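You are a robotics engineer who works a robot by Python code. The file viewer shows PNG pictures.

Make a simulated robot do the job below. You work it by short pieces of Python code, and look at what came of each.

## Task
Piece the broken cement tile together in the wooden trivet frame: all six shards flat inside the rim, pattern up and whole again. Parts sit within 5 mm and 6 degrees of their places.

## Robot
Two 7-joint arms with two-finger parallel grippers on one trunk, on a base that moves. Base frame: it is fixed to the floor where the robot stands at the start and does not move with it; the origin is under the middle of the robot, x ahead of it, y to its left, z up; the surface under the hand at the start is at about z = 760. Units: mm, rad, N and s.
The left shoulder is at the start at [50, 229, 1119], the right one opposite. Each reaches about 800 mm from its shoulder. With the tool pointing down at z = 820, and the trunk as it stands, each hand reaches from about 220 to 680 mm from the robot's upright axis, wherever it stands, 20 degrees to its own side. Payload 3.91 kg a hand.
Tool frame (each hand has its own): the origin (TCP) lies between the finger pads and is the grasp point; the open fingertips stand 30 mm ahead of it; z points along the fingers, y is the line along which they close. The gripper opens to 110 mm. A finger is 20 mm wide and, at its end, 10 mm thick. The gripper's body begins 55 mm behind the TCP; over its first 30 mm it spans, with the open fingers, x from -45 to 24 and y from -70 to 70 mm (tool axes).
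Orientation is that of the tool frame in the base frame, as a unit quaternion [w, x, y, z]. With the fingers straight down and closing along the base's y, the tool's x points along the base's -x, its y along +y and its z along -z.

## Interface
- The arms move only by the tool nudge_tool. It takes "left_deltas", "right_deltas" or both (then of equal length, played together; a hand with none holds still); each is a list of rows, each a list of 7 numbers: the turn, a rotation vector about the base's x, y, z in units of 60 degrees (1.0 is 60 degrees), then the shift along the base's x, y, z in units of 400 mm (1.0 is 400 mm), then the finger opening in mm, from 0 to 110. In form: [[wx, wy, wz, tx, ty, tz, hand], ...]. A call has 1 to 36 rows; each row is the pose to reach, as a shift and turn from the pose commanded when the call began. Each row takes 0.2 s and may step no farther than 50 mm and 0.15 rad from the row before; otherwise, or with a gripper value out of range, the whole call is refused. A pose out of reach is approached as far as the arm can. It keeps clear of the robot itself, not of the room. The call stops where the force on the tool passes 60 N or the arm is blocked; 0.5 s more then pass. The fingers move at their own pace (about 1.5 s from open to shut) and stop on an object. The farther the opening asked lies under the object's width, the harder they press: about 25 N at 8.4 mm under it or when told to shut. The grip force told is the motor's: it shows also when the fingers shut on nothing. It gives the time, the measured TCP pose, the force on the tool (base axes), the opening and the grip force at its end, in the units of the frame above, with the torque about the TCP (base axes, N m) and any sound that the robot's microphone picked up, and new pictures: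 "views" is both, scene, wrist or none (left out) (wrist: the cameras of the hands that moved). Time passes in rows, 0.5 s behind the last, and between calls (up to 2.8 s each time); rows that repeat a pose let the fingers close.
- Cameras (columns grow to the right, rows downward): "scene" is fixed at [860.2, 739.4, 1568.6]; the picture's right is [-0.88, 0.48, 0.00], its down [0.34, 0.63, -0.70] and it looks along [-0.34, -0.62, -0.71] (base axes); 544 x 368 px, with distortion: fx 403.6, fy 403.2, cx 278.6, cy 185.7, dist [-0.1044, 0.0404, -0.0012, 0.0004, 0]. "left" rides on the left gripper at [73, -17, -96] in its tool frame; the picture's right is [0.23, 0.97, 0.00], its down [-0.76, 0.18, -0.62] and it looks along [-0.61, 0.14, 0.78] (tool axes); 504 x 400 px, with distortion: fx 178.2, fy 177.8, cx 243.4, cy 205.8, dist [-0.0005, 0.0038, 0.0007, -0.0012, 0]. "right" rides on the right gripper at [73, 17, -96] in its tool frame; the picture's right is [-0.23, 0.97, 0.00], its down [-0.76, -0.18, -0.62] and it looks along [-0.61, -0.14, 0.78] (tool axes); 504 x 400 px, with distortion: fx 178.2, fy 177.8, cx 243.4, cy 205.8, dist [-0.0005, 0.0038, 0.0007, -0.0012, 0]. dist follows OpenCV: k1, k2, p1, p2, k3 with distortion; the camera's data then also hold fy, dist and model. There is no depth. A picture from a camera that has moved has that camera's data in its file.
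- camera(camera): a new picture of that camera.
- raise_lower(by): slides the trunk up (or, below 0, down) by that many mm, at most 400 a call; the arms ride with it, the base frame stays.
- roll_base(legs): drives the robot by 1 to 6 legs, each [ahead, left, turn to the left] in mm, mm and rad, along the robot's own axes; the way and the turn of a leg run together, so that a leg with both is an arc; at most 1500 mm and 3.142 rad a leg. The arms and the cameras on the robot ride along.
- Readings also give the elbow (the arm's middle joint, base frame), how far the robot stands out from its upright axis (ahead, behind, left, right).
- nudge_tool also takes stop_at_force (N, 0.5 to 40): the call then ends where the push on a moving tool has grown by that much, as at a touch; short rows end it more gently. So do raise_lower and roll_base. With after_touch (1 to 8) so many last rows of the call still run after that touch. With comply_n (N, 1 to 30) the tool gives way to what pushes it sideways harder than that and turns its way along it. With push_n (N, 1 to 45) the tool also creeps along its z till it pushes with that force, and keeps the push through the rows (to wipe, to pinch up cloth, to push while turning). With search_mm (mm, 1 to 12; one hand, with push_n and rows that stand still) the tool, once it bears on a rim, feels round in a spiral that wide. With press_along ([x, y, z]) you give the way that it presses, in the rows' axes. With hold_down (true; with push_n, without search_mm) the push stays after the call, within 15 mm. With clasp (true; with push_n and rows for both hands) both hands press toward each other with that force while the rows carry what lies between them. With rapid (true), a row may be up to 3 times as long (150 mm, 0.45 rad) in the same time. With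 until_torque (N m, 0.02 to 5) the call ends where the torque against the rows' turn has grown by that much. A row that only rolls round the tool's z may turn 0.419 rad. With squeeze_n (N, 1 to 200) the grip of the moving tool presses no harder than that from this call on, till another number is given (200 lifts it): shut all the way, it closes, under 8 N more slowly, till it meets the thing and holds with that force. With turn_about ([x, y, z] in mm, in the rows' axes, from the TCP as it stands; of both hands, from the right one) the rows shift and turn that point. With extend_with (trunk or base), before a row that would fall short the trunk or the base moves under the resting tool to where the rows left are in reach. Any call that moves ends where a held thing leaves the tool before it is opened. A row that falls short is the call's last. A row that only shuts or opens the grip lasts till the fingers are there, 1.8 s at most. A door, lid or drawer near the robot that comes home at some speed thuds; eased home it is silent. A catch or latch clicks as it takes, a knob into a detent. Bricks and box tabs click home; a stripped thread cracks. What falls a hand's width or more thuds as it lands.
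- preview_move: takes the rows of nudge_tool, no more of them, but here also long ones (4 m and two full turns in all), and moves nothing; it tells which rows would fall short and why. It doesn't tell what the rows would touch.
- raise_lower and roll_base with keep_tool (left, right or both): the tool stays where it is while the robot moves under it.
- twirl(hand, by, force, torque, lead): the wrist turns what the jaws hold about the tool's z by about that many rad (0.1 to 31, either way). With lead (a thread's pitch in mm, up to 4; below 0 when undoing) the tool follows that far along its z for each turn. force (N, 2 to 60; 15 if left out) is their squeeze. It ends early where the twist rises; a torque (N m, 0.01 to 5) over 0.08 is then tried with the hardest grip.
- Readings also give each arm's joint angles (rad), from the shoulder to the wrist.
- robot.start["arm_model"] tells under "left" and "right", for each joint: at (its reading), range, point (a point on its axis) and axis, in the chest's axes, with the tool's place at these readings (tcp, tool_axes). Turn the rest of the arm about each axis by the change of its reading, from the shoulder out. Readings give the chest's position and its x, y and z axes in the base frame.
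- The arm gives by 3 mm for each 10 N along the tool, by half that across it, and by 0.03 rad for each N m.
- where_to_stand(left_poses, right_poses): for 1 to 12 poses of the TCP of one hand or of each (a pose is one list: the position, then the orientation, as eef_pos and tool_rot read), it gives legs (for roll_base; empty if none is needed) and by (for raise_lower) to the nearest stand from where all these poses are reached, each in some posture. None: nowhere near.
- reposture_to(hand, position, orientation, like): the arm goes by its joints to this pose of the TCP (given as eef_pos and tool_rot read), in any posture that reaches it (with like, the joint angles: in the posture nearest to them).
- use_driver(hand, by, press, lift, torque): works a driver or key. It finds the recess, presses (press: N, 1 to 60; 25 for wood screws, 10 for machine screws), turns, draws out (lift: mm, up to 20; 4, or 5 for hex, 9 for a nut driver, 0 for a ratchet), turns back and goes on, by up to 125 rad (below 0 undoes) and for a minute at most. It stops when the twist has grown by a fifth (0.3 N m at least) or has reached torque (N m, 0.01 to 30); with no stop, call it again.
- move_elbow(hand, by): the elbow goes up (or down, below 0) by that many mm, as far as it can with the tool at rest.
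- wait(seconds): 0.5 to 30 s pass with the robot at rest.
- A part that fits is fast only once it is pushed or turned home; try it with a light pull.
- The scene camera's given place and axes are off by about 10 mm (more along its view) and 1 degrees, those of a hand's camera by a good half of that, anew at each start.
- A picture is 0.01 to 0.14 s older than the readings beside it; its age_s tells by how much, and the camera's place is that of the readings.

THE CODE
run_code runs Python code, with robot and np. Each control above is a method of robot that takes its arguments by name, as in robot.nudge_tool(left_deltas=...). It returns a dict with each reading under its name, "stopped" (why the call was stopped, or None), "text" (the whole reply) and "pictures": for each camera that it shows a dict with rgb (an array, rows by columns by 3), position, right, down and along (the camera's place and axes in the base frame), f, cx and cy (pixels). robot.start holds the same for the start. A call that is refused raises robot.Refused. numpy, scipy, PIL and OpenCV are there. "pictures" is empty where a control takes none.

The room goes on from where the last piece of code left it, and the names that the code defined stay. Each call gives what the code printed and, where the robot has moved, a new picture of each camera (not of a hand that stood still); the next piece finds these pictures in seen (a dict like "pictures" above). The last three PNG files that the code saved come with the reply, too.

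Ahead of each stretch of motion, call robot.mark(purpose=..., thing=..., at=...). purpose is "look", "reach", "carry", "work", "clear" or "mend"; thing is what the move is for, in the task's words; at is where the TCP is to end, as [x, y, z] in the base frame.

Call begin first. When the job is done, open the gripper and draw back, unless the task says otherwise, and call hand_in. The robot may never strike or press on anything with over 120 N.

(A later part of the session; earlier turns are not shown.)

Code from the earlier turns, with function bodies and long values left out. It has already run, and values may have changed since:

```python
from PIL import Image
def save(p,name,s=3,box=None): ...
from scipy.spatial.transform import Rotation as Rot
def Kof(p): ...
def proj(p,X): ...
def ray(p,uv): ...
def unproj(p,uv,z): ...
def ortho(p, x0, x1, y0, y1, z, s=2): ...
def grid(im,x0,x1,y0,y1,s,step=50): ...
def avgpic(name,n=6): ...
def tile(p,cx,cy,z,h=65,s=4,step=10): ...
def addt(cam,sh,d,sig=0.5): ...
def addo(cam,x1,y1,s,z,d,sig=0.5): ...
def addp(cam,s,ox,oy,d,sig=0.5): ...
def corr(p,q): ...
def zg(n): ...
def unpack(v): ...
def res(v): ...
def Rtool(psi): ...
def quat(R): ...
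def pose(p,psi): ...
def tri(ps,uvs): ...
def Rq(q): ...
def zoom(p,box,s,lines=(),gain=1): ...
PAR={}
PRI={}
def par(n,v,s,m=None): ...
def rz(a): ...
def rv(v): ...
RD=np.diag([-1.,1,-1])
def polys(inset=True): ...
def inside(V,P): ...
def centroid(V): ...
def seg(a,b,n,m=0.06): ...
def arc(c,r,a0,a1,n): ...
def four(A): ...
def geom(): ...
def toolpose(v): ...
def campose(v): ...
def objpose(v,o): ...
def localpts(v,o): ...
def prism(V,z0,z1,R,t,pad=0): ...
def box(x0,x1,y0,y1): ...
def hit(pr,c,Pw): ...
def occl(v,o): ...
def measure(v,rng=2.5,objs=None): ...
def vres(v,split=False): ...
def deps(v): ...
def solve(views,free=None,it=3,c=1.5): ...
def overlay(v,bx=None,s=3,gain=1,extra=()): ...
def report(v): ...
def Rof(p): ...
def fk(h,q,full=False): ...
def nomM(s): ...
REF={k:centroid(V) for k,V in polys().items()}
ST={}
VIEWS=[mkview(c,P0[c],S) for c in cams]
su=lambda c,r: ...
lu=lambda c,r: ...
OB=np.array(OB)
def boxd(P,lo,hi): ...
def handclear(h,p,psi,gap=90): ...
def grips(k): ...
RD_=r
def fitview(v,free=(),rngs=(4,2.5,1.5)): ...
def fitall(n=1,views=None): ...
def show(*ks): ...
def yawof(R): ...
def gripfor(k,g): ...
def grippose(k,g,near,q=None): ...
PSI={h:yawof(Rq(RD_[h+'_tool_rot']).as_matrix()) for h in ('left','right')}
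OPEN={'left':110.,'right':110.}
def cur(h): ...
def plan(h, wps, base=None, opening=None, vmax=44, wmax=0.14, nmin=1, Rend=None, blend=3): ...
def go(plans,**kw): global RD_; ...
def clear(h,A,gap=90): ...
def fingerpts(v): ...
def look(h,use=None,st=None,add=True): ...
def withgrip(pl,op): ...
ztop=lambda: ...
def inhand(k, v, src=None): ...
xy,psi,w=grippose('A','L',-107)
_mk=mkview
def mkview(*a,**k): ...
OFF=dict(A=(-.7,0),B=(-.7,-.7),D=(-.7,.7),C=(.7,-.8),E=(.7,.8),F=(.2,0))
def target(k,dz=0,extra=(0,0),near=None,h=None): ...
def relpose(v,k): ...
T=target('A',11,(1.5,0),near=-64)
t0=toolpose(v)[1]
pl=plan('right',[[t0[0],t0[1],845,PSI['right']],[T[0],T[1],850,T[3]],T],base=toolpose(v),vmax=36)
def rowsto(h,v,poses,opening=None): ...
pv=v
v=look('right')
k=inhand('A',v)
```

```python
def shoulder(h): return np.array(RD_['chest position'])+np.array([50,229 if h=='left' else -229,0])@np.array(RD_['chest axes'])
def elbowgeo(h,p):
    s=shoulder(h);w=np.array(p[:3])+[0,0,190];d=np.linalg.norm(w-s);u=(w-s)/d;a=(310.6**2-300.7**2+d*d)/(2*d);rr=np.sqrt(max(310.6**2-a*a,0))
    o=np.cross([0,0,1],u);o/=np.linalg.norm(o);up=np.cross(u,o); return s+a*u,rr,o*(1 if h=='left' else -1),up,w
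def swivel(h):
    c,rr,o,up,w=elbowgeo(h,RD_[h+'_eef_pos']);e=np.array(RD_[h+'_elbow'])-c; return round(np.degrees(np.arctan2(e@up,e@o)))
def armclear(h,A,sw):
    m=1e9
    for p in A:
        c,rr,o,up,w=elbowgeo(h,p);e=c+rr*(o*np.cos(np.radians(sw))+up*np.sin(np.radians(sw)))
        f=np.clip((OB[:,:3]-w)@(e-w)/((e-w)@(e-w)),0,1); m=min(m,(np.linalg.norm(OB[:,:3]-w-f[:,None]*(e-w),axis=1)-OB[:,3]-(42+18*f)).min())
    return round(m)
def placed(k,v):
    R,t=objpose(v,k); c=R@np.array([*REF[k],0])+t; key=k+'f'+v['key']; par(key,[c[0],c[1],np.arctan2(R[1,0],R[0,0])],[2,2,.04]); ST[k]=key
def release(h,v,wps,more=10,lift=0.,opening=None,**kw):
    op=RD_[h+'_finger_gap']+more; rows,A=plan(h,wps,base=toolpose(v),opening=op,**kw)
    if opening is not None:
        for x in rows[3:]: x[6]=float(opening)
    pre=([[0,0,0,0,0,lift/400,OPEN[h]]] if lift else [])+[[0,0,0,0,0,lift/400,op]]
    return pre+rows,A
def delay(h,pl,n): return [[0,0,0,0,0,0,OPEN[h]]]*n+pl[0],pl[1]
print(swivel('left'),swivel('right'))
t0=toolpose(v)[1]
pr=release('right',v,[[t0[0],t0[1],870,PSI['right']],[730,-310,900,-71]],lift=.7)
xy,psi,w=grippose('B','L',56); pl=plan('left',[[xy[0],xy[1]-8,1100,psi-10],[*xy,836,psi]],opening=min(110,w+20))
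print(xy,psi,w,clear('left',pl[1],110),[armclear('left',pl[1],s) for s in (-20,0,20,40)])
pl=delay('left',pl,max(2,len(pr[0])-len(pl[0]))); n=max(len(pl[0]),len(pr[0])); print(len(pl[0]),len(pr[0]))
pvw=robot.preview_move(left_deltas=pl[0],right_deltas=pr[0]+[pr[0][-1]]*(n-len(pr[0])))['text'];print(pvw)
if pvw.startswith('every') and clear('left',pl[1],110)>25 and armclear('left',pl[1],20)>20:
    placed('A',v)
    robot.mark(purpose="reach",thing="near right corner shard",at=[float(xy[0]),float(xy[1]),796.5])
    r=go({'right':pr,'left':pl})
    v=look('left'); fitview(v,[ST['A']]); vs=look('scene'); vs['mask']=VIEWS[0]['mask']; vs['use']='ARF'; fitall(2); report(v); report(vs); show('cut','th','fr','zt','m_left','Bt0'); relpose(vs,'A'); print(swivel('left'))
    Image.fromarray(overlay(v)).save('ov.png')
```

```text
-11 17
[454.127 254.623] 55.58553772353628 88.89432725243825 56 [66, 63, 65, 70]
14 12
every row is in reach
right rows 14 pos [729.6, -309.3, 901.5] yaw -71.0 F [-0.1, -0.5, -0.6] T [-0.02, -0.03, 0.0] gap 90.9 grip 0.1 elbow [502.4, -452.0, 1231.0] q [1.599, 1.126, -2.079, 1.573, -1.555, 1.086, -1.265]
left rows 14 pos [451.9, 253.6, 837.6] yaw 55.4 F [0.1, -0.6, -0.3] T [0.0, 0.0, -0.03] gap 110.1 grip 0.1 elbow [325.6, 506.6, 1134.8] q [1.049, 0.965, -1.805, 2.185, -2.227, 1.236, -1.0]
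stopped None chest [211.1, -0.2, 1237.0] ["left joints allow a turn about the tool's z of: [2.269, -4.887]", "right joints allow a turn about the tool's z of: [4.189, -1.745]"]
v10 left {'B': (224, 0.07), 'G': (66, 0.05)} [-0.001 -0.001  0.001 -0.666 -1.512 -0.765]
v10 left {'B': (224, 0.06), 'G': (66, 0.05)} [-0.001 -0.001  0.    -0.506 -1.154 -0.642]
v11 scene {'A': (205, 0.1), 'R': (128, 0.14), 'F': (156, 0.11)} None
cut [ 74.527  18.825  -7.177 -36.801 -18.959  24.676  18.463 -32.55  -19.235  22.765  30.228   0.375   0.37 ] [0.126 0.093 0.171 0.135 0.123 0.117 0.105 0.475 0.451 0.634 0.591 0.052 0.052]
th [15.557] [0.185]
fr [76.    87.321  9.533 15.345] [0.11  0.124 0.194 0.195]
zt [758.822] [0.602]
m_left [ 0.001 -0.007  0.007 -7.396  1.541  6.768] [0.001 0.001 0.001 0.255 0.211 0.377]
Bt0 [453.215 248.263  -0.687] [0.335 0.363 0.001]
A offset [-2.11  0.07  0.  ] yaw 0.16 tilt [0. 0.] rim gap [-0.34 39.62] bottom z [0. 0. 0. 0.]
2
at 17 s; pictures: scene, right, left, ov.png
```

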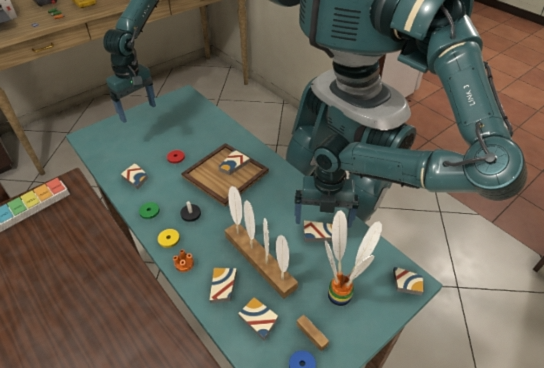

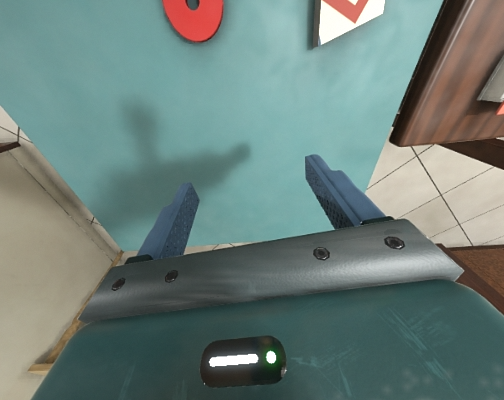

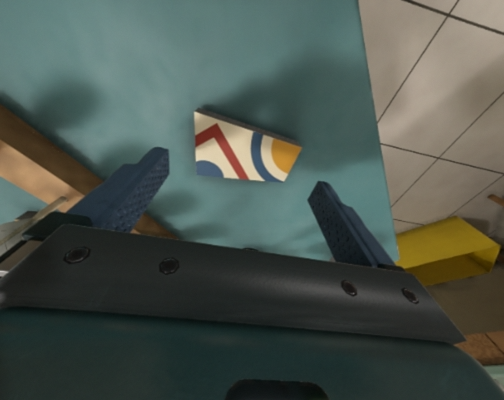

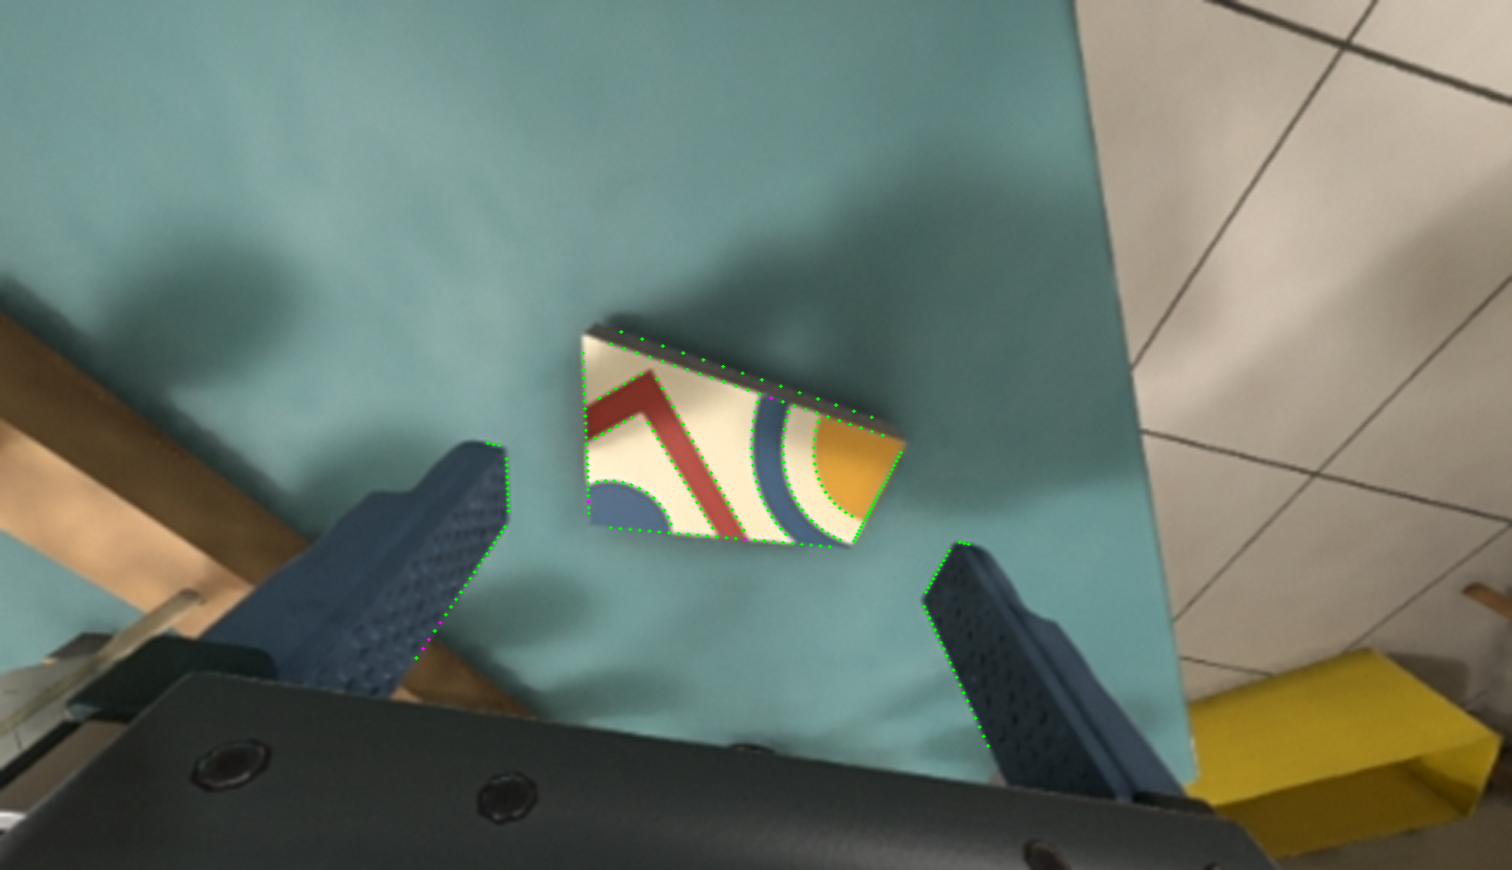

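```python
def newframe(*vs):
    key='R'+vs[0]['key']; par(key,PAR[ST['R']],[3,3,.03]); ST['R']=key
    for u in vs: u['st']['R']=key
    return key
k=newframe(vs); fitview(vs,[k,ST['A']],rngs=(1.5,1.5)); show('R0',k); relpose(vs,'A')
def grasp(h,k,g,v,depth=7.5,sq=15):
    xy,psi,w=grippose(k,g,PSI[h])
    r=go({h:withgrip(plan(h,[[*xy,ztop()+30-depth,psi]],base=toolpose(v),vmax=20),0)},squeeze_n=sq)
    u=look(h); key=inhand(k,u); fitview(u,[key],rngs=(6,4,2.5,1.5)); show(key); print('expected width',w)
    Image.fromarray(overlay(u)).save('ov.png'); return u
v=grasp('left','B','L',v)
```

```text
v11 scene {'A': (205, 0.09), 'R': (127, 0.09), 'F': (155, 0.11)} None
R0 [574.05  -58.578   0.364] [0.345 0.375 0.001]
Rv11 [573.496 -58.638   0.364] [0.239 0.273 0.004]
A offset [-1.57 -0.06  0.  ] yaw 0.14 tilt [0. 0.] rim gap [ 0.21 39.52] bottom z [0. 0. 0. 0.]
left rows 5 pos [455.7, 256.7, 798.8] yaw 55.7 F [0.2, -1.0, 0.1] T [-0.02, 0.0, 0.02] gap 88.4 grip 14.2 elbow [333.3, 496.7, 1120.7] q [0.986, 0.913, -1.824, 2.065, -2.274, 1.169, -1.018]
stopped None chest [211.1, -0.2, 1237.0] ["left joints allow a turn about the tool's z of: [2.269, -4.887]"]
v12 left {'B': (197, 0.07), 'G': (37, 0.07)} [ 0.  0. -0.  0.  0.  0.]
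Bhv12 [ -7.107  -2.914  -1.66  -23.193  -0.005   0.004] [0.056 0.03  0.002 0.115 0.004 0.004]
expected width 88.93967356423845
at 20 s; pictures: scene, left, ov.png
```

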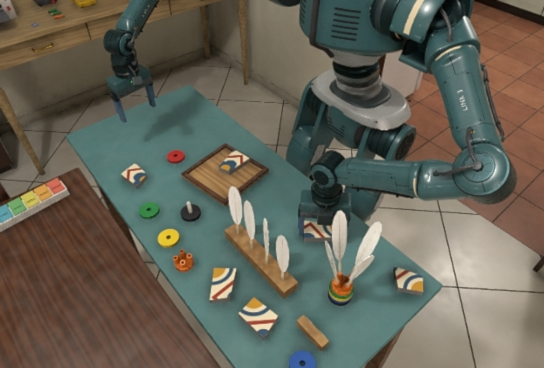

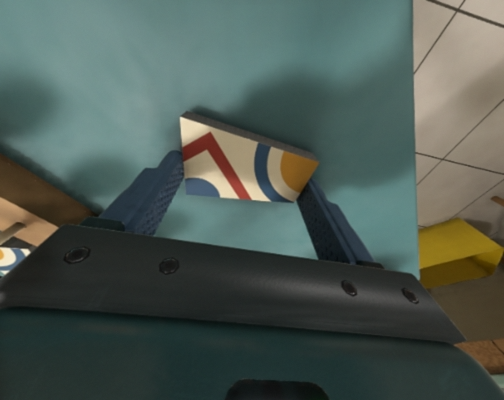

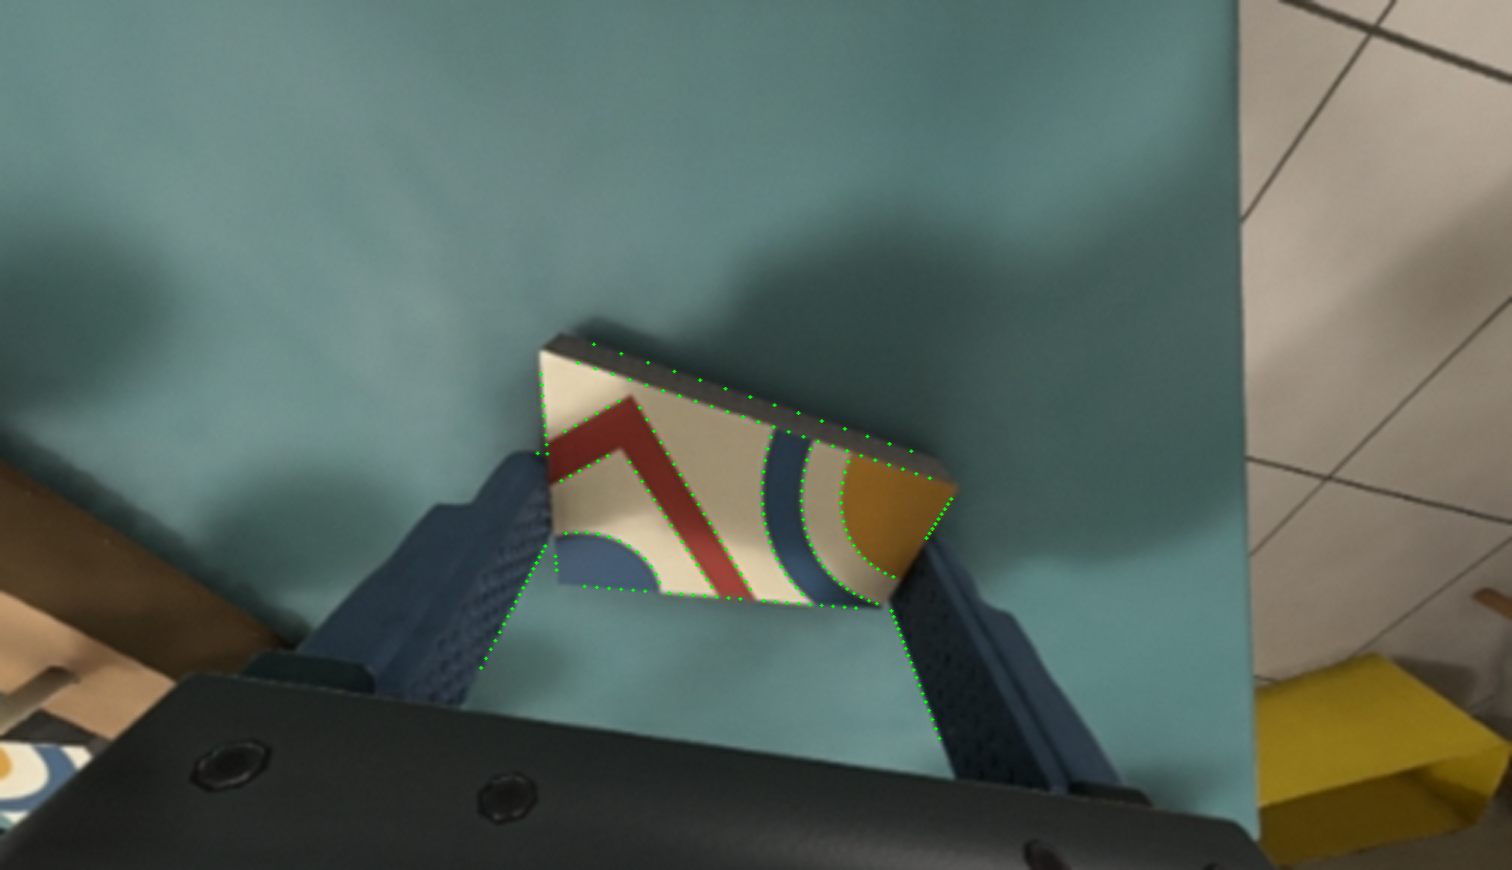

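```python
def hoverfit(h,k):
    old=ST[k]; u=look(h); key=inhand(k,u); fr=[ST[o] for o in 'ABCDEF' if ST[o][1]=='f']
    fitview(u,[key],rngs=(6,4,2.5)); fitview(u,[key]+fr,rngs=(2.5,1.5)); fitall(2); report(u); show(old,key,'cut','fr','th','zt',ST['R'])
    for o in 'ABCDEF':
        if ST[o][1] in 'fh': relpose(u,o)
    Image.fromarray(overlay(u,gain=1.3 if h=='left' else 1)).save('ov.png'); return u
T=target('B',20,(4,.5),near=116); t0=toolpose(v)[1]
pl=plan('left',[[t0[0],t0[1],870,PSI['left']],[T[0],T[1],870,T[3]],T],base=toolpose(v),vmax=40); print(pl[1].round(0),clear('left',pl[1]),armclear('left',pl[1],0))
pvw=robot.preview_move(left_deltas=pl[0])['text'];print(pvw)
if pvw.startswith('every') and clear('left',pl[1])>20:
    robot.mark(purpose="carry",thing="near right corner shard",at=[float(x) for x in target('B',near=116)[:3]])
    r=go({'left':pl}); v=hoverfit('left','B'); print(swivel('left'))
```

```text
[[ 455.  257.  813.   56.]
 [ 457.  252.  842.   56.]
 [ 466.  221.  859.   61.]
 [ 476.  186.  865.   67.]
 [ 487.  151.  868.   73.]
 [ 497.  115.  869.   79.]
 [ 508.   79.  870.   85.]
 [ 518.   44.  870.   91.]
 [ 529.    8.  869.   97.]
 [ 539.  -27.  868.  102.]
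 [ 550.  -63.  865.  108.]
 [ 560.  -97.  857.  114.]
 [ 564. -110.  839.  116.]
 [ 564. -110.  827.  116.]] 56 51
every row is in reach
left rows 14 pos [499.1, 112.4, 870.0] yaw 79.4 F [0.9, 0.2, -0.4] T [-0.02, 0.0, 0.02] gap 64.7 grip 0.0 elbow [430.1, 406.7, 1091.9] q [1.04, 0.473, -1.651, 2.028, -2.14, 1.501, -0.356]
stopped stopped in row 7 (left hand): the held thing left the tool; the commanded pose is now the measured one chest [211.2, -0.3, 1237.2] ["left joints allow a turn about the tool's z of: [2.967, -3.84]", 'stopped in row 7 (left hand): the held thing left the tool; the commanded pose is now the measured one']
v13 left {'B': (19, 0.65), 'R': (54, 0.07), 'G': (38, 0.17)} [-0.001  0.001  0.003  0.034 -1.355 -0.521]
v13 left {'B': (11, 0.22), 'R': (54, 0.07), 'G': (36, 0.17)} [-0.001  0.001  0.003  0.045 -1.351 -0.559]
v13 left {'B': (12, 0.31), 'R': (54, 0.08), 'G': (33, 0.17)} [-0.001  0.     0.     0.122 -1.398 -0.503]
Bhv12 [ -6.798  -2.891  -1.659 -23.786  -0.005   0.003] [0.249 0.109 0.002 0.395 0.004 0.005]
Bhv13 [ -9.36   -4.997  -1.779 -21.09   -0.023  -0.035] [0.619 0.521 0.016 1.367 0.046 0.025]
cut [ 74.524  18.81   -7.12  -36.831 -18.988  24.691  18.48  -32.536 -19.217  22.823  30.244   0.399   0.358] [0.124 0.087 0.164 0.123 0.112 0.115 0.103 0.426 0.444 0.626 0.588 0.048 0.05 ]
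fr [75.989 87.319  9.54  15.345] [0.107 0.123 0.195 0.196]
th [15.635] [0.182]
zt [757.935] [0.568]
Rv11 [573.403 -58.52    0.361] [0.411 0.436 0.002]
A offset [-1.5  -0.24 -0.  ] yaw 0.30 tilt [0. 0.] rim gap [ 0.18 39.21] bottom z [-0. -0. -0. -0.]
B offset [ 17.4  225.74  64.91] yaw -43.17 tilt [-2.16 -1.08] rim gap [  16.81 -141.17] bottom z [63.3 64.7 66.7 64.8]
-14
at 22 s; pictures: scene, left, ov.png
```

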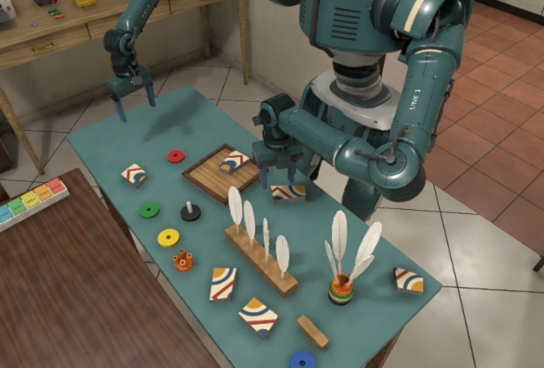

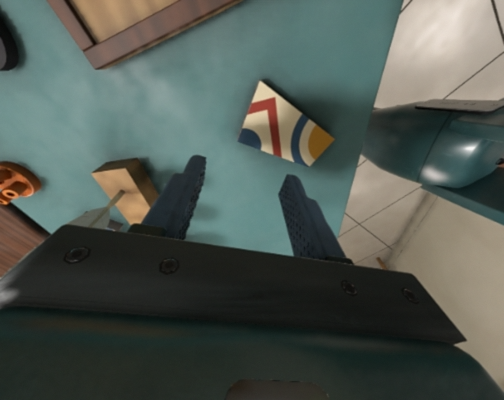

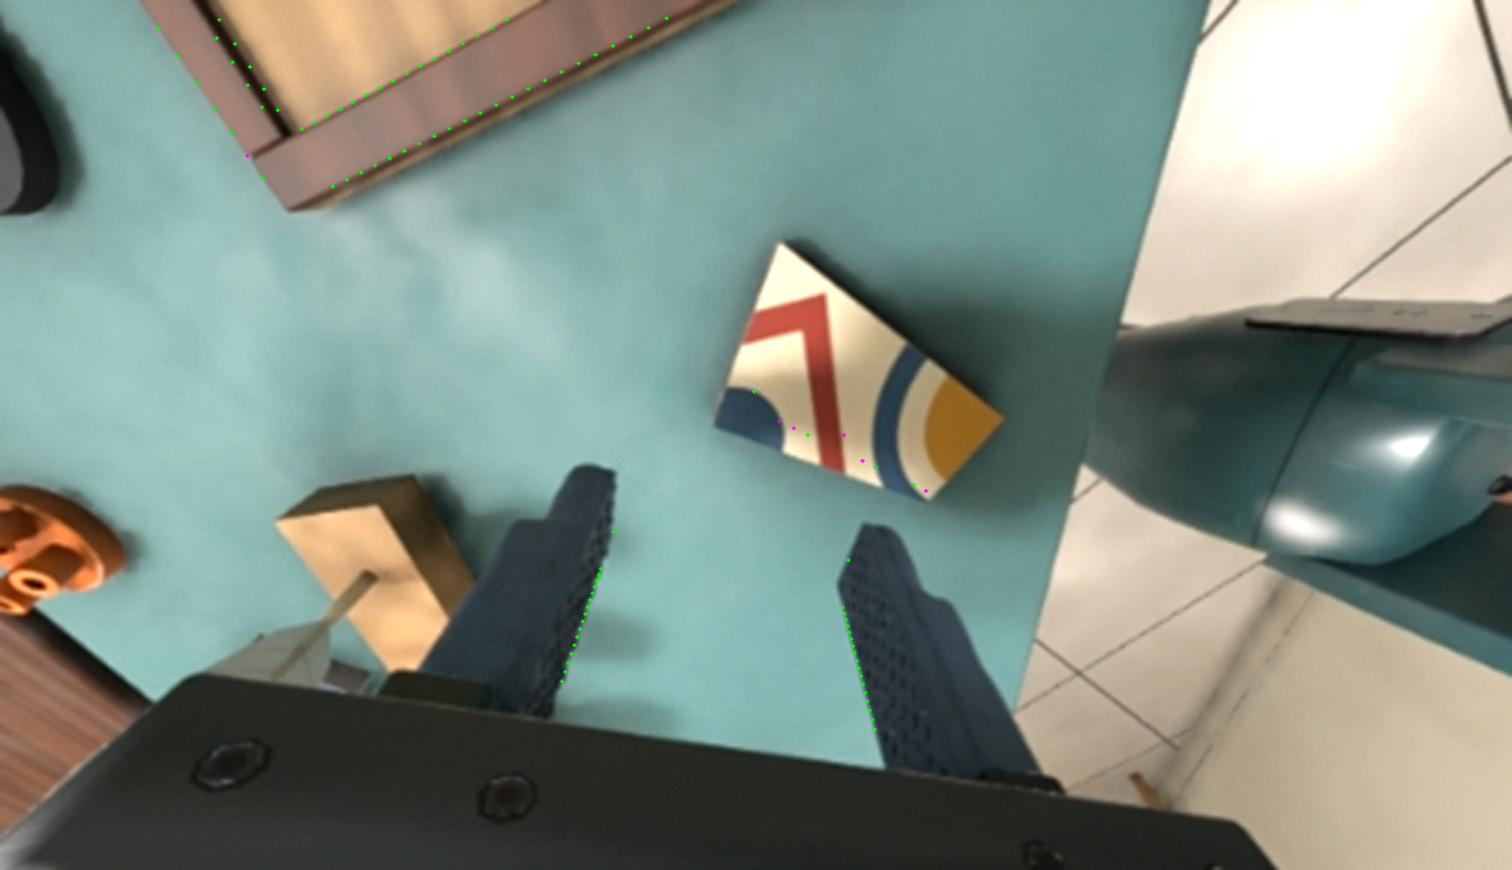

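```python
print(RD_['text'])
v12=VIEWS[-2]
W=unproj(campose(v),(np.array([(1005,420),(780,241),(714,426),(931,501)])+.5)/3-.5,ztop())[:,:2]
V=polys()['B'];a=V-V.mean(0);b=W-W.mean(0);th=np.arctan2((a[:,0]*b[:,1]-a[:,1]*b[:,0]).sum(),(a*b).sum())
par('Bt1',[*(W.mean(0)+rz(th)[:2,:2]@(REF['B']-V.mean(0))),th],[20,20,.2]); ST['B']='Bt1'; v['st']['B']='Bt1'
fitview(v,['Bt1']); vs=look('scene'); vs['mask']=VIEWS[0]['mask']; fitall(2); report(vs); show('Bt0','Bt1','Bhv12','Ahv8','m_left','m_right','zt','th','fin')
print(grippose('B','L',60),grippose('B','W',150))
for u in VIEWS:
    if u['cam']!='scene': print(u['key'],u['cam'],u['gap'],PAR[u['key']+'g'],PAR[u['key']][3:],u['dis'][:3])
u=[x for x in VIEWS if x['key']=='v8'][0]
Image.fromarray(np.vstack([zoom(v12['pic'],(150,105,350,225),8,gain=1.6),zoom(u['pic'],(150,135,350,240),8,gain=1.2)])).save('z.png')
```

```text
clock: 21.8
left_eef_pos: [499.1, 112.4, 870.0]
left_tool_rot: [0.0, -0.639, 0.769, 0.0]
left_contact_force: [0.9, 0.2, -0.4]
left_wrist_torque: [-0.02, 0.0, 0.02]
left_finger_gap: 64.7
left_grasp_force: 0.0
left_joint angles: [1.04, 0.473, -1.651, 2.028, -2.14, 1.501, -0.356]
left_elbow: [430.1, 406.7, 1091.9]
right_eef_pos: [729.7, -309.2, 901.5]
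right_tool_rot: [0.0, 0.581, 0.814, 0.002]
right_contact_force: [-0.3, -0.3, -0.3]
right_wrist_torque: [0.01, 0.01, 0.0]
right_finger_gap: 90.9
right_grasp_force: 0.0
right_joint angles: [1.599, 1.126, -2.079, 1.573, -1.557, 1.086, -1.264]
right_elbow: [502.4, -452.0, 1231.0]
left joints allow a turn about the tool's z of: [2.967, -3.84]
trunk travel left (down, up): [-457.0, 46.0]
robot x, y, heading: [209.4, 1.3, 0.195]
stands out: [510.0, 295.0, 409.0, 567.0]
chest position: [211.2, -0.3, 1237.2]
chest axes: [[0.9807, 0.1953, -0.0001], [-0.1953, 0.9807, 0.0002], [0.0001, -0.0002, 1.0]]
stopped in row 7 (left hand): the held thing left the tool; the commanded pose is now the measured one
v13 left {'B': (160, 0.05), 'R': (54, 0.07), 'G': (66, 0.1)} [-0.001 -0.001  0.     0.148 -1.393 -0.863]
v14 scene {'B': (182, 0.08), 'A': (205, 0.1), 'D': (145, 0.06), 'C': (159, 0.04), 'F': (155, 0.11), 'E': (173, 0.06), 'R': (124, 0.1)} None
Bt0 [453.296 248.233  -0.687] [0.314 0.352 0.001]
Bt1 [460.463  97.586  -0.513] [0.328 0.345 0.002]
Bhv12 [ -6.87   -2.897  -1.659 -23.647  -0.004   0.002] [0.247 0.108 0.002 0.394 0.004 0.005]
Ahv8 [  4.911  -3.204   1.482 -21.613  -0.001   0.005] [0.259 0.123 0.003 0.442 0.005 0.004]
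m_left [-0.    -0.007  0.007 -7.685  1.454  7.299] [0.001 0.001 0.001 0.241 0.177 0.352]
m_right [-0.014 -0.002  0.005 -0.964 -5.13  -0.04 ] [0.001 0.001 0.001 0.225 0.166 0.357]
zt [758.154] [0.559]
th [15.654] [0.178]
fin [ 9.674 -0.127] [0.039 0.135]
(array([460.208, 104.198]), np.float64(65.52785410756124), np.float64(88.9064718561178)) (array([455.002, 100.228]), np.float64(156.59715863478283), np.float64(47.50583716028296))
v2 left 110.1 [0.323 0.38 ] [-0.206 -0.362  0.813] [ 0.323 -0.358 -0.945]
v3 right 109.6 [0.282 0.209] [-0.281  0.116  0.807] [-0.084 -1.618 -0.185]
v4 left 110.1 [0.305 0.426] [-0.377 -0.575  0.014] [-0.202 -0.858  1.492]
v5 right 109.6 [0.29  0.126] [-0.451 -0.215 -0.515] [-1.069 -0.953  0.911]
v6 right 101.1 [0.076 0.085] [0.731 0.755 0.22 ] [ 0.007 -0.934  0.018]
v7 right 80.9 [0.124 0.21 ] [1.474 1.669 0.295] [-1.562 -1.415  0.745]
v8 right 80.5 [0.281 0.293] [-0.984  0.662 -0.155] [-0.354 -1.443  1.737]
v9 right 80.5 [0.28  0.281] [0.696 1.132 0.298] [ 0.496 -1.331 -1.535]
v10 left 110.1 [0.299 0.417] [-0.511 -1.381 -0.792] [ 1.056 -0.751 -0.156]
v12 left 88.4 [0.343 0.398] [0. 0. 0.] [-0.626  0.547 -1.135]
v13 left 64.7 [-1.833 -1.966] [ 0.183 -1.663 -0.974] [ 0.175  0.762 -0.754]
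at 24 s; pictures: z.png
```

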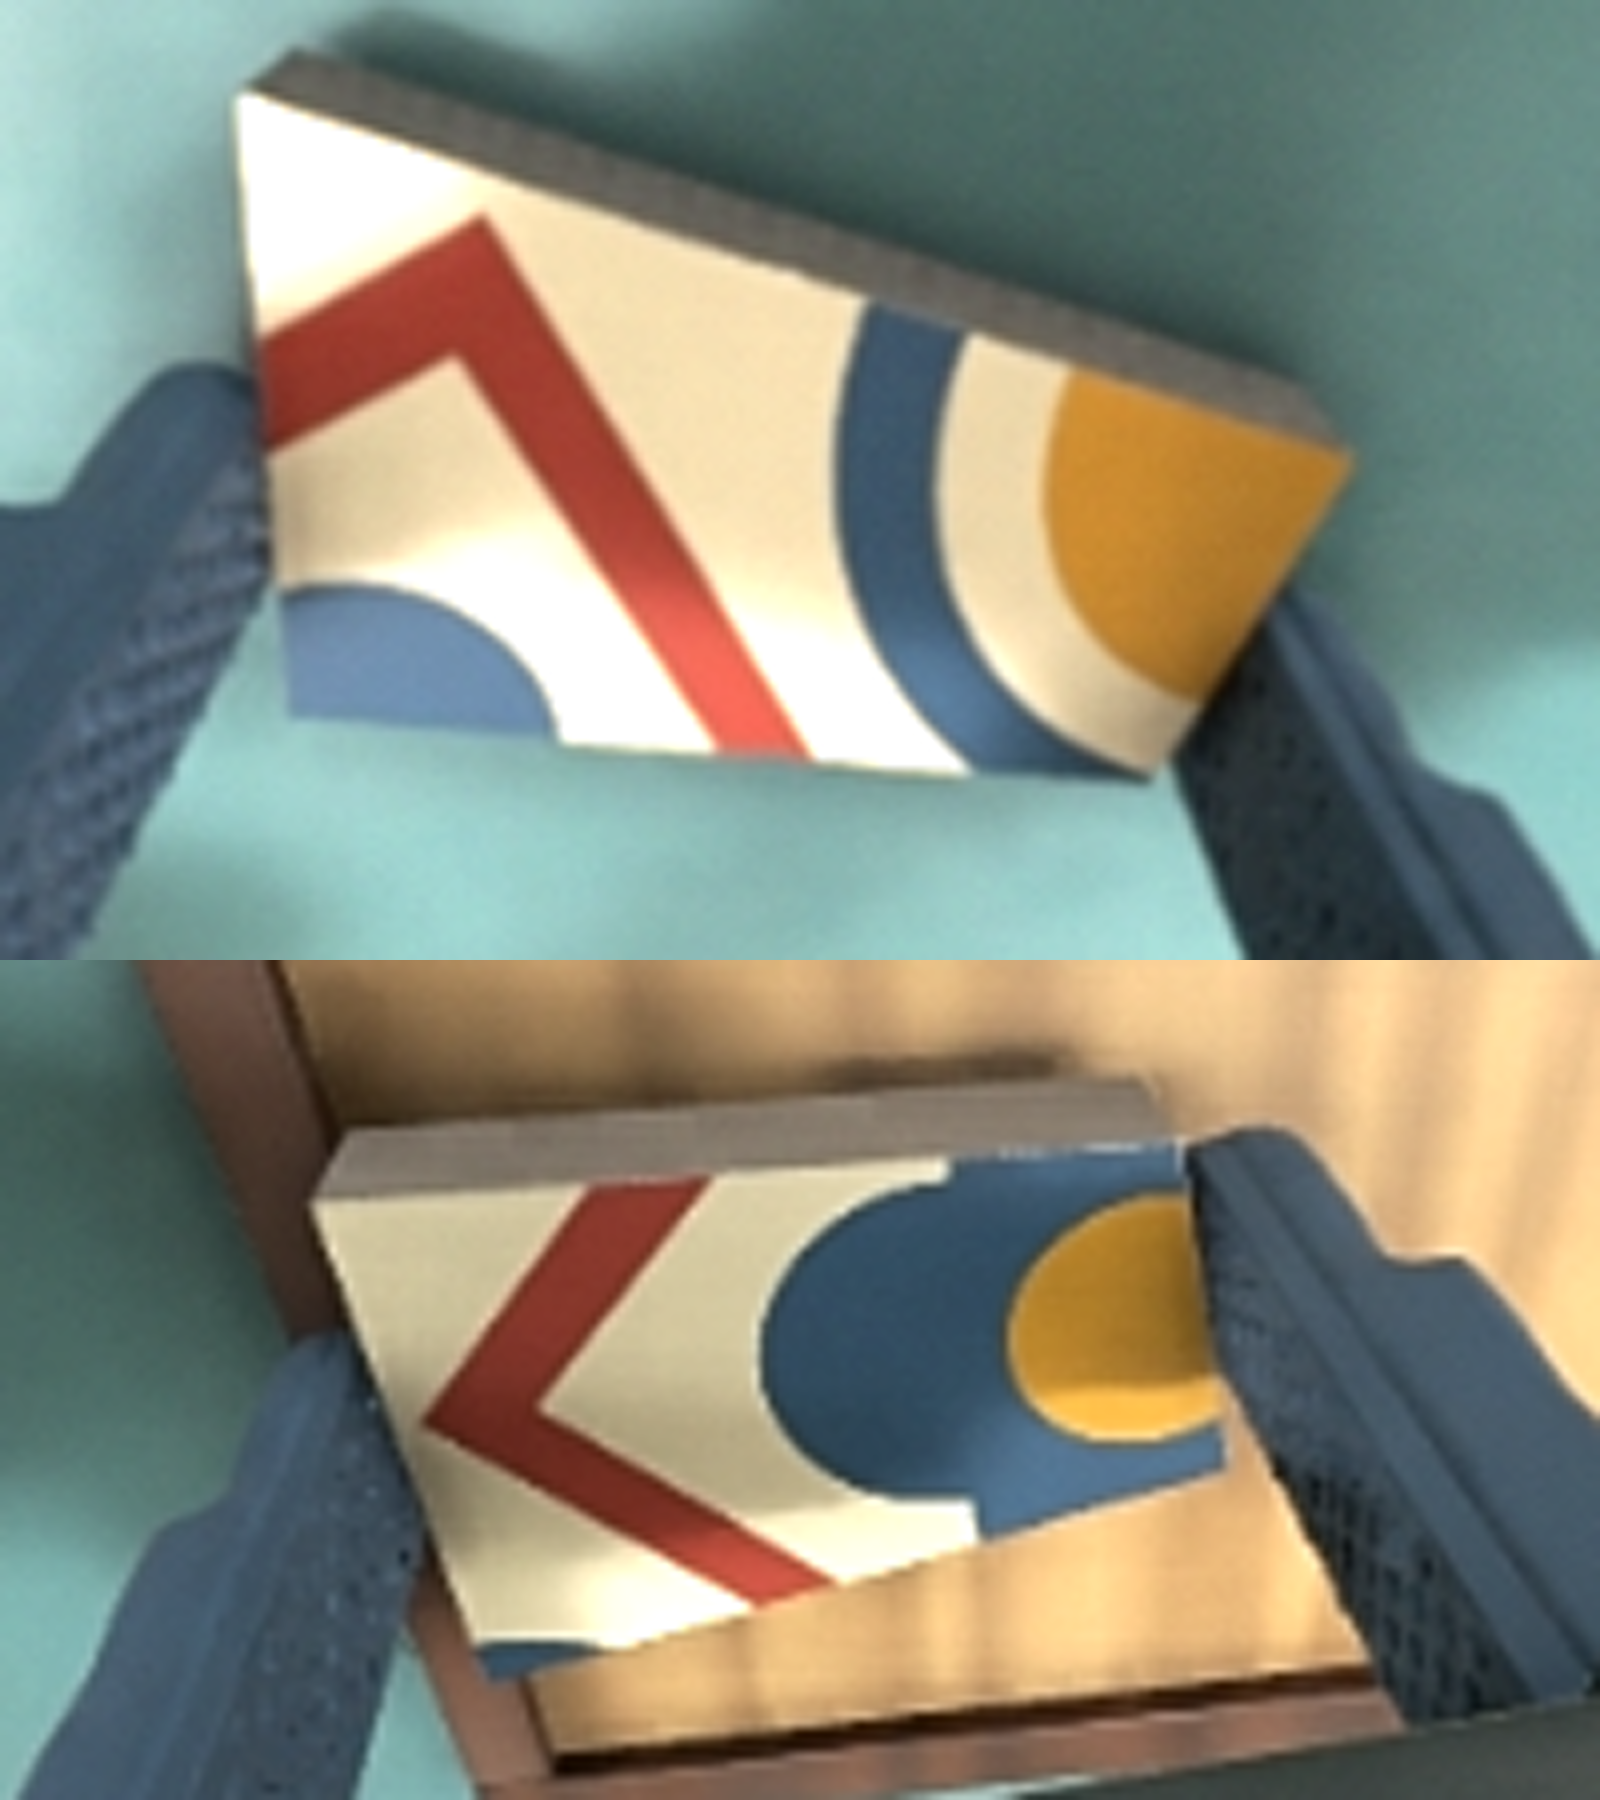

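```python
par('v13g',[-1.9,-1.9],1.0)
def gripfor(k,g):
    V=polys()[k]; E=np.roll(V,-1,0)-V;E/=np.linalg.norm(E,axis=1)[:,None]; i=grips(k)[g][0]
    d=E[i]-E[i+2];d/=np.linalg.norm(d); n=np.array([-d[1],d[0]]); c=centroid(V)
    def span(c): return [np.linalg.solve(np.c_[n,-E[j]],V[j]-c)[0] for j in (i,i+2)]
    wd=lambda c:abs(np.diff(span(c))[0])
    sgn=np.sign(wd(c+d)-wd(c)); c=c-sgn*d*8.5; c=c+n*np.mean(span(c))
    return c,np.degrees(np.arctan2(d[1],d[0])),wd(c+sgn*d*10)
fitall(1)
xy,psi,w=grippose('B','L',60)
robot.mark(purpose="mend",thing="near right corner shard",at=[float(xy[0]),float(xy[1]),794.5])
r=go({'left':plan('left',[[xy[0],xy[1],850,psi],[*xy,815,psi]],base=toolpose(v),opening=106,vmax=25)},squeeze_n=200)
v=look('left'); fitview(v); fitall(1); show('zt','th','Bt1','m_left'); print(toolpose(v)[1],grippose('B','L',60))
if RD_['left_finger_gap']>102:
    v=grasp('left','B','L',v,depth=9.7,sq=200)
```

```text
left rows 5 pos [460.9, 106.6, 813.3] yaw 65.3 F [0.1, 0.1, 0.9] T [0.02, 0.0, -0.04] gap 106.5 grip 0.1 elbow [420.9, 396.6, 1068.8] q [0.963, 0.456, -1.798, 2.005, -2.286, 1.398, -0.518]
stopped None chest [211.0, -0.1, 1237.2] ["left joints allow a turn about the tool's z of: [2.967, -4.189]"]
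v15 left {'B': (224, 0.06), 'R': (80, 0.17), 'G': (66, 0.05)} [ 0.001 -0.003  0.001  0.325 -0.715  0.47 ]
zt [759.322] [0.528]
th [15.449] [0.162]
Bt1 [460.253  97.908  -0.514] [0.305 0.318 0.002]
m_left [ 0.    -0.007  0.007 -7.255  1.424  6.59 ] [0.001 0.001 0.001 0.228 0.169 0.34 ]
[461.056 106.188 813.542] (array([461.006, 106.781]), np.float64(65.47543125267345), np.float64(88.45803706286674))
left rows 4 pos [459.7, 105.9, 797.2] yaw 65.9 F [0.7, -0.5, 1.0] T [0.0, -0.04, 0.0] gap 87.7 grip 24.8 elbow [417.4, 394.2, 1063.2] q [0.935, 0.452, -1.812, 1.957, -2.309, 1.354, -0.529]
stopped None chest [211.1, -0.1, 1237.2] ["left joints allow a turn about the tool's z of: [2.967, -4.189]"]
v16 left {'B': (196, 0.05), 'R': (57, 0.15), 'G': (34, 0.07)} [ 0.001 -0.    -0.001  0.034 -0.091  0.719]
Bhv16 [ -7.531  -3.006  -1.664 -20.678  -0.001  -0.003] [0.054 0.029 0.002 0.109 0.004 0.004]
expected width 88.45803706286674
at 27 s; pictures: scene, left, ov.png
```

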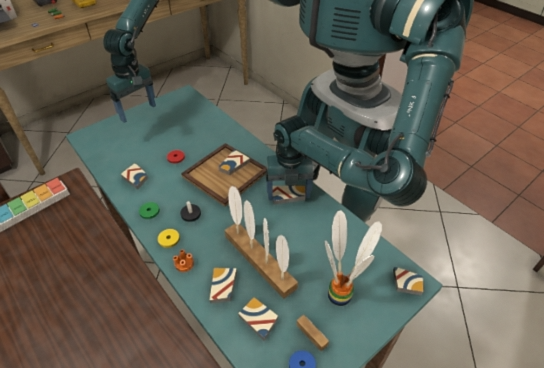

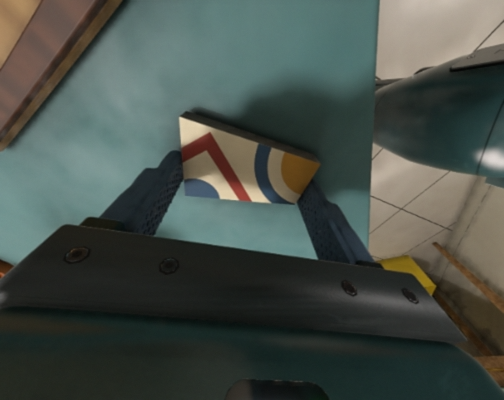

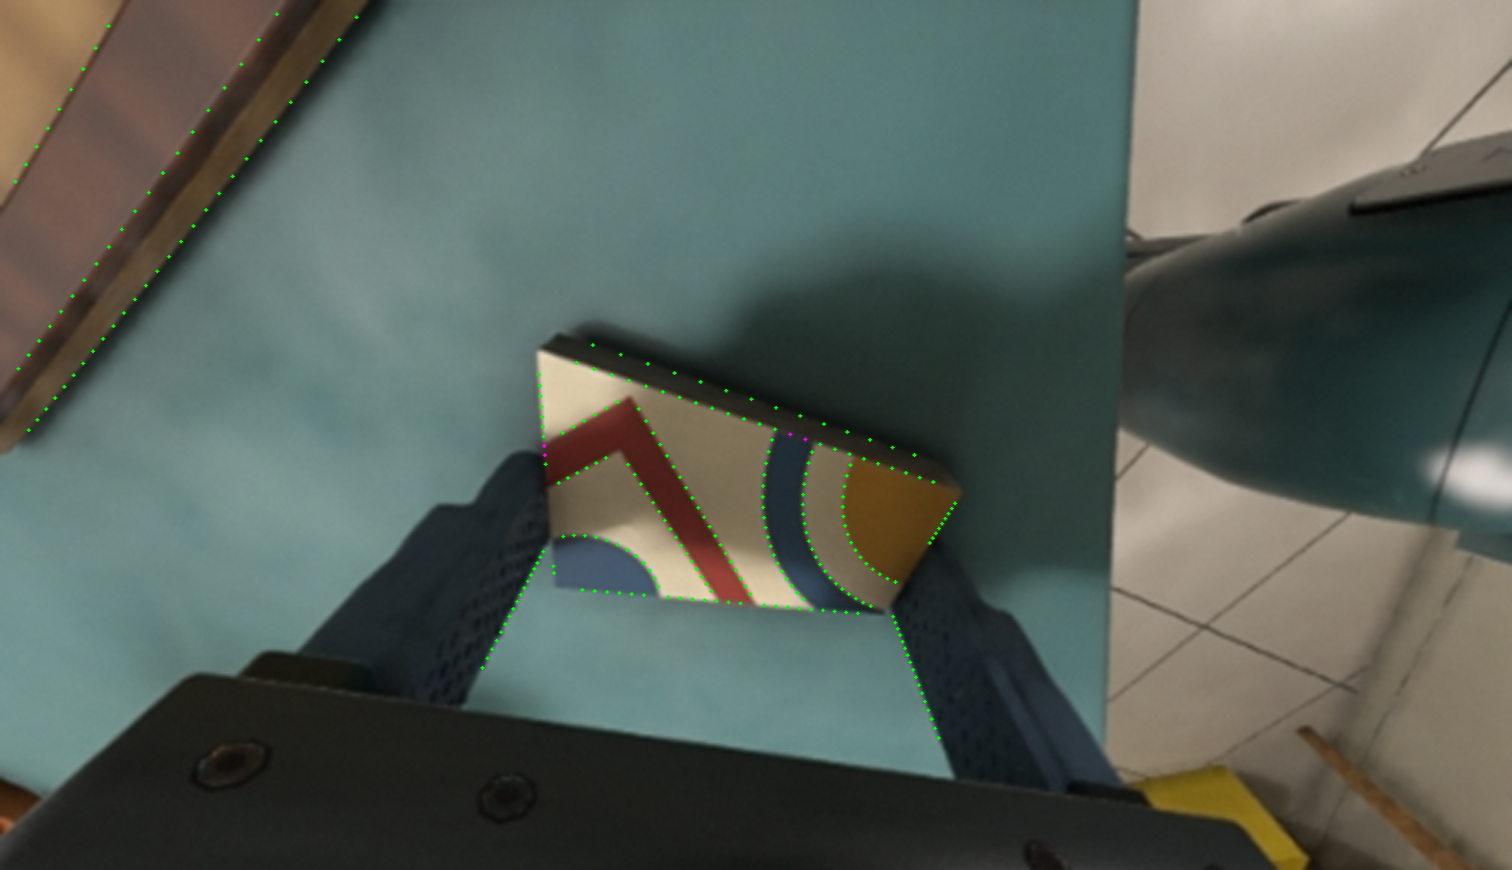

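```python
t0=toolpose(v)[1]
robot.mark(purpose="carry",thing="near right corner shard",at=[float(x) for x in target('B',near=116)[:3]])
r=go({'left':plan('left',[[t0[0],t0[1],t0[2]+22,PSI['left']]],base=toolpose(v),vmax=15)})
old=ST['B']; v=look('left'); k=inhand('B',v); fitview(v,[k],rngs=(6,4,2.5,1.5)); show(old,k)
Image.fromarray(overlay(v,gain=1.3)).save('ov.png')
```

```text
left rows 4 pos [460.3, 107.1, 817.6] yaw 65.3 F [-0.4, 0.4, -2.3] T [0.03, -0.01, -0.02] gap 87.7 grip 23.9 elbow [424.9, 399.6, 1071.3] q [0.969, 0.459, -1.792, 2.016, -2.279, 1.407, -0.515]
stopped None chest [211.1, -0.1, 1237.2] ["left joints allow a turn about the tool's z of: [2.967, -4.189]"]
v17 left {'B': (196, 0.06), 'R': (82, 0.08), 'G': (34, 0.07)} [ 0.001 -0.    -0.001  0.365 -0.965  0.336]
Bhv16 [ -7.531  -3.006  -1.664 -20.678  -0.001  -0.003] [0.054 0.029 0.002 0.109 0.004 0.004]
Bhv17 [ -7.503  -2.997  -1.664 -20.705  -0.     -0.002] [0.055 0.029 0.002 0.114 0.004 0.004]
at 28 s; pictures: scene, left, ov.png
```

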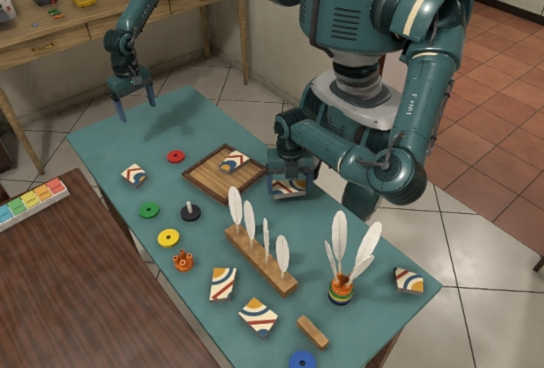

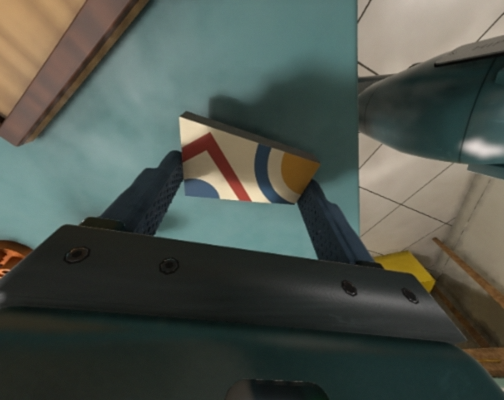

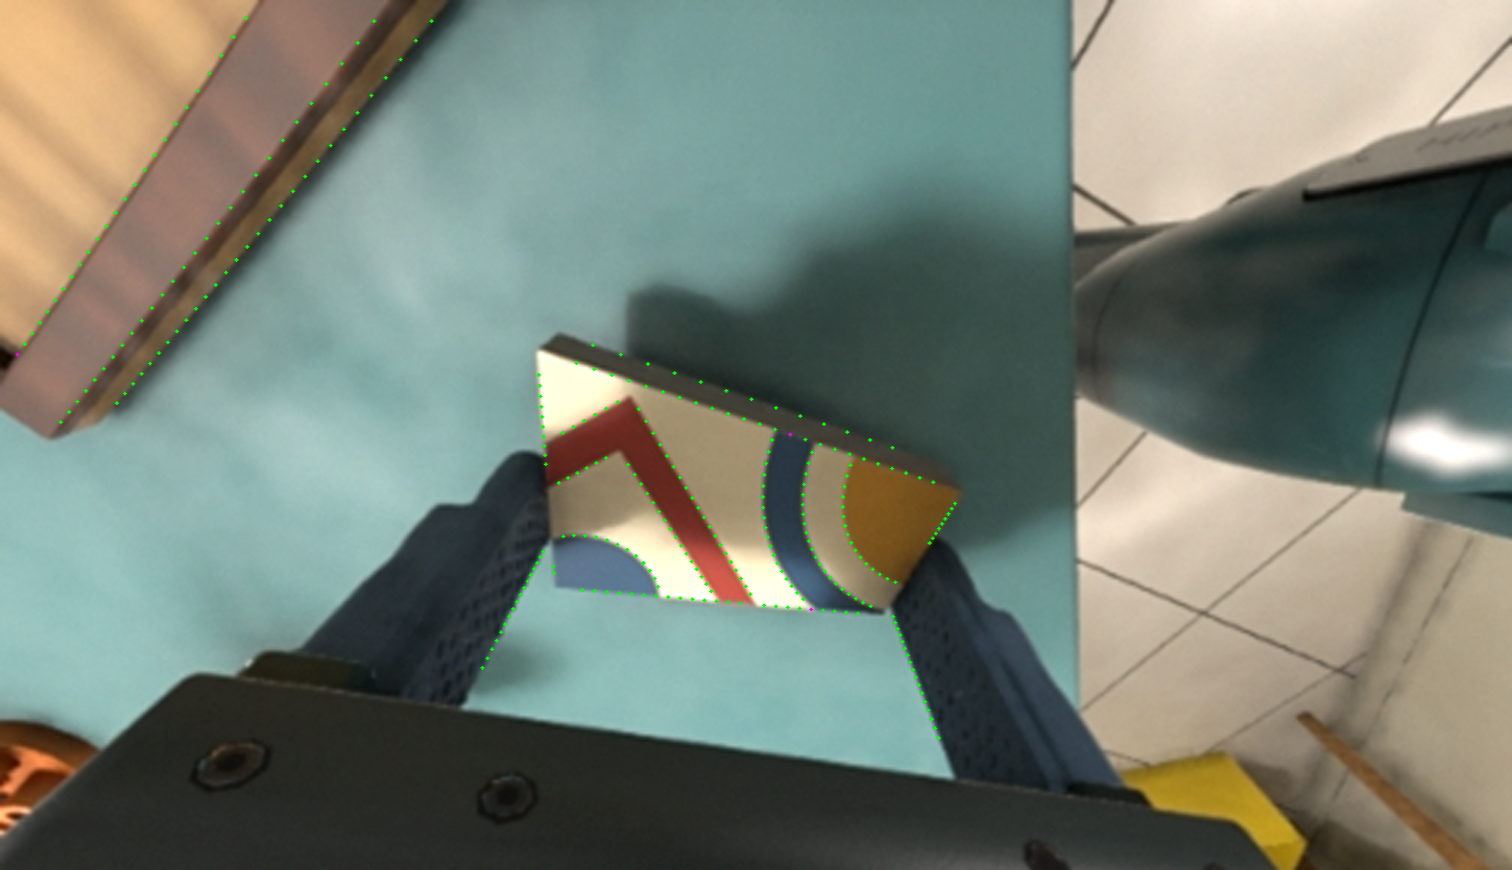

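```python
T=target('B',20,(4,.5),near=116); t0=toolpose(v)[1]
pl=plan('left',[[t0[0]+8,t0[1]-16,838,PSI['left']+4],[T[0],T[1],838,T[3]],T],base=toolpose(v),vmax=26); print(pl[1].round(0),clear('left',pl[1]),armclear('left',pl[1],-15))
r=go({'left':pl})
if not r['stopped']: v=hoverfit('left','B'); print(swivel('left'))
```

```text
[[ 464.  101.  826.   67.]
 [ 472.   85.  833.   71.]
 [ 482.   63.  836.   76.]
 [ 493.   40.  837.   81.]
 [ 503.   18.  838.   86.]
 [ 514.   -4.  838.   92.]
 [ 524.  -27.  838.   97.]
 [ 535.  -49.  838.  102.]
 [ 545.  -72.  837.  107.]
 [ 556.  -94.  836.  112.]
 [ 562. -108.  832.  116.]
 [ 563. -110.  825.  116.]] 109 30
left rows 12 pos [564.6, -108.8, 824.2] yaw 115.8 F [-0.7, 0.2, -1.9] T [-0.01, 0.0, 0.01] gap 87.7 grip 24.4 elbow [457.0, 170.9, 1050.9] q [0.878, -0.297, -1.56, 1.134, -2.267, 1.484, 0.145]
stopped None chest [211.1, -0.2, 1237.2] ["left joints allow a turn about the tool's z of: [3.316, -2.094]"]
v18 left {'B': (197, 0.05), 'A': (123, 0.25), 'R': (118, 0.26), 'G': (30, 0.08)} [-0.002 -0.01  -0.001 -1.508 -1.264 -1.179]
v18 left {'B': (197, 0.05), 'A': (124, 0.08), 'R': (119, 0.16), 'G': (30, 0.07)} [-0.001  0.001 -0.002 -0.695 -0.958 -0.654]
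v18 left {'B': (197, 0.05), 'A': (124, 0.06), 'R': (119, 0.15), 'G': (30, 0.08)} [-0.001 -0.    -0.001 -0.597 -0.824 -0.853]
Bhv17 [ -7.595  -3.029  -1.663 -20.554   0.     -0.003] [0.217 0.101 0.002 0.35  0.004 0.004]
Bhv18 [ -7.621  -3.033  -1.663 -20.561   0.001  -0.004] [0.216 0.101 0.002 0.346 0.004 0.004]
cut [ 74.504  18.794  -7.149 -36.903 -19.004  24.737  18.52  -32.663 -19.027  22.81   30.123   0.446   0.339] [0.11  0.07  0.137 0.093 0.085 0.108 0.097 0.37  0.399 0.625 0.583 0.039 0.044]
fr [75.921 87.218  9.313 15.106] [0.093 0.106 0.11  0.108]
th [15.794] [0.111]
zt [759.227] [0.451]
Rv11 [573.331 -58.453   0.363] [0.314 0.306 0.001]
A offset [-1.35  0.93 -0.  ] yaw -0.07 tilt [0. 0.] rim gap [ 0.37 40.52] bottom z [0. 0. 0. 0.]
B offset [ 3.69 -0.21 18.18] yaw -0.23 tilt [-0.26  0.09] rim gap [5.43 1.34] bottom z [18.  18.4 18.3 17.9]
-33
at 31 s; pictures: scene, left, ov.png
```

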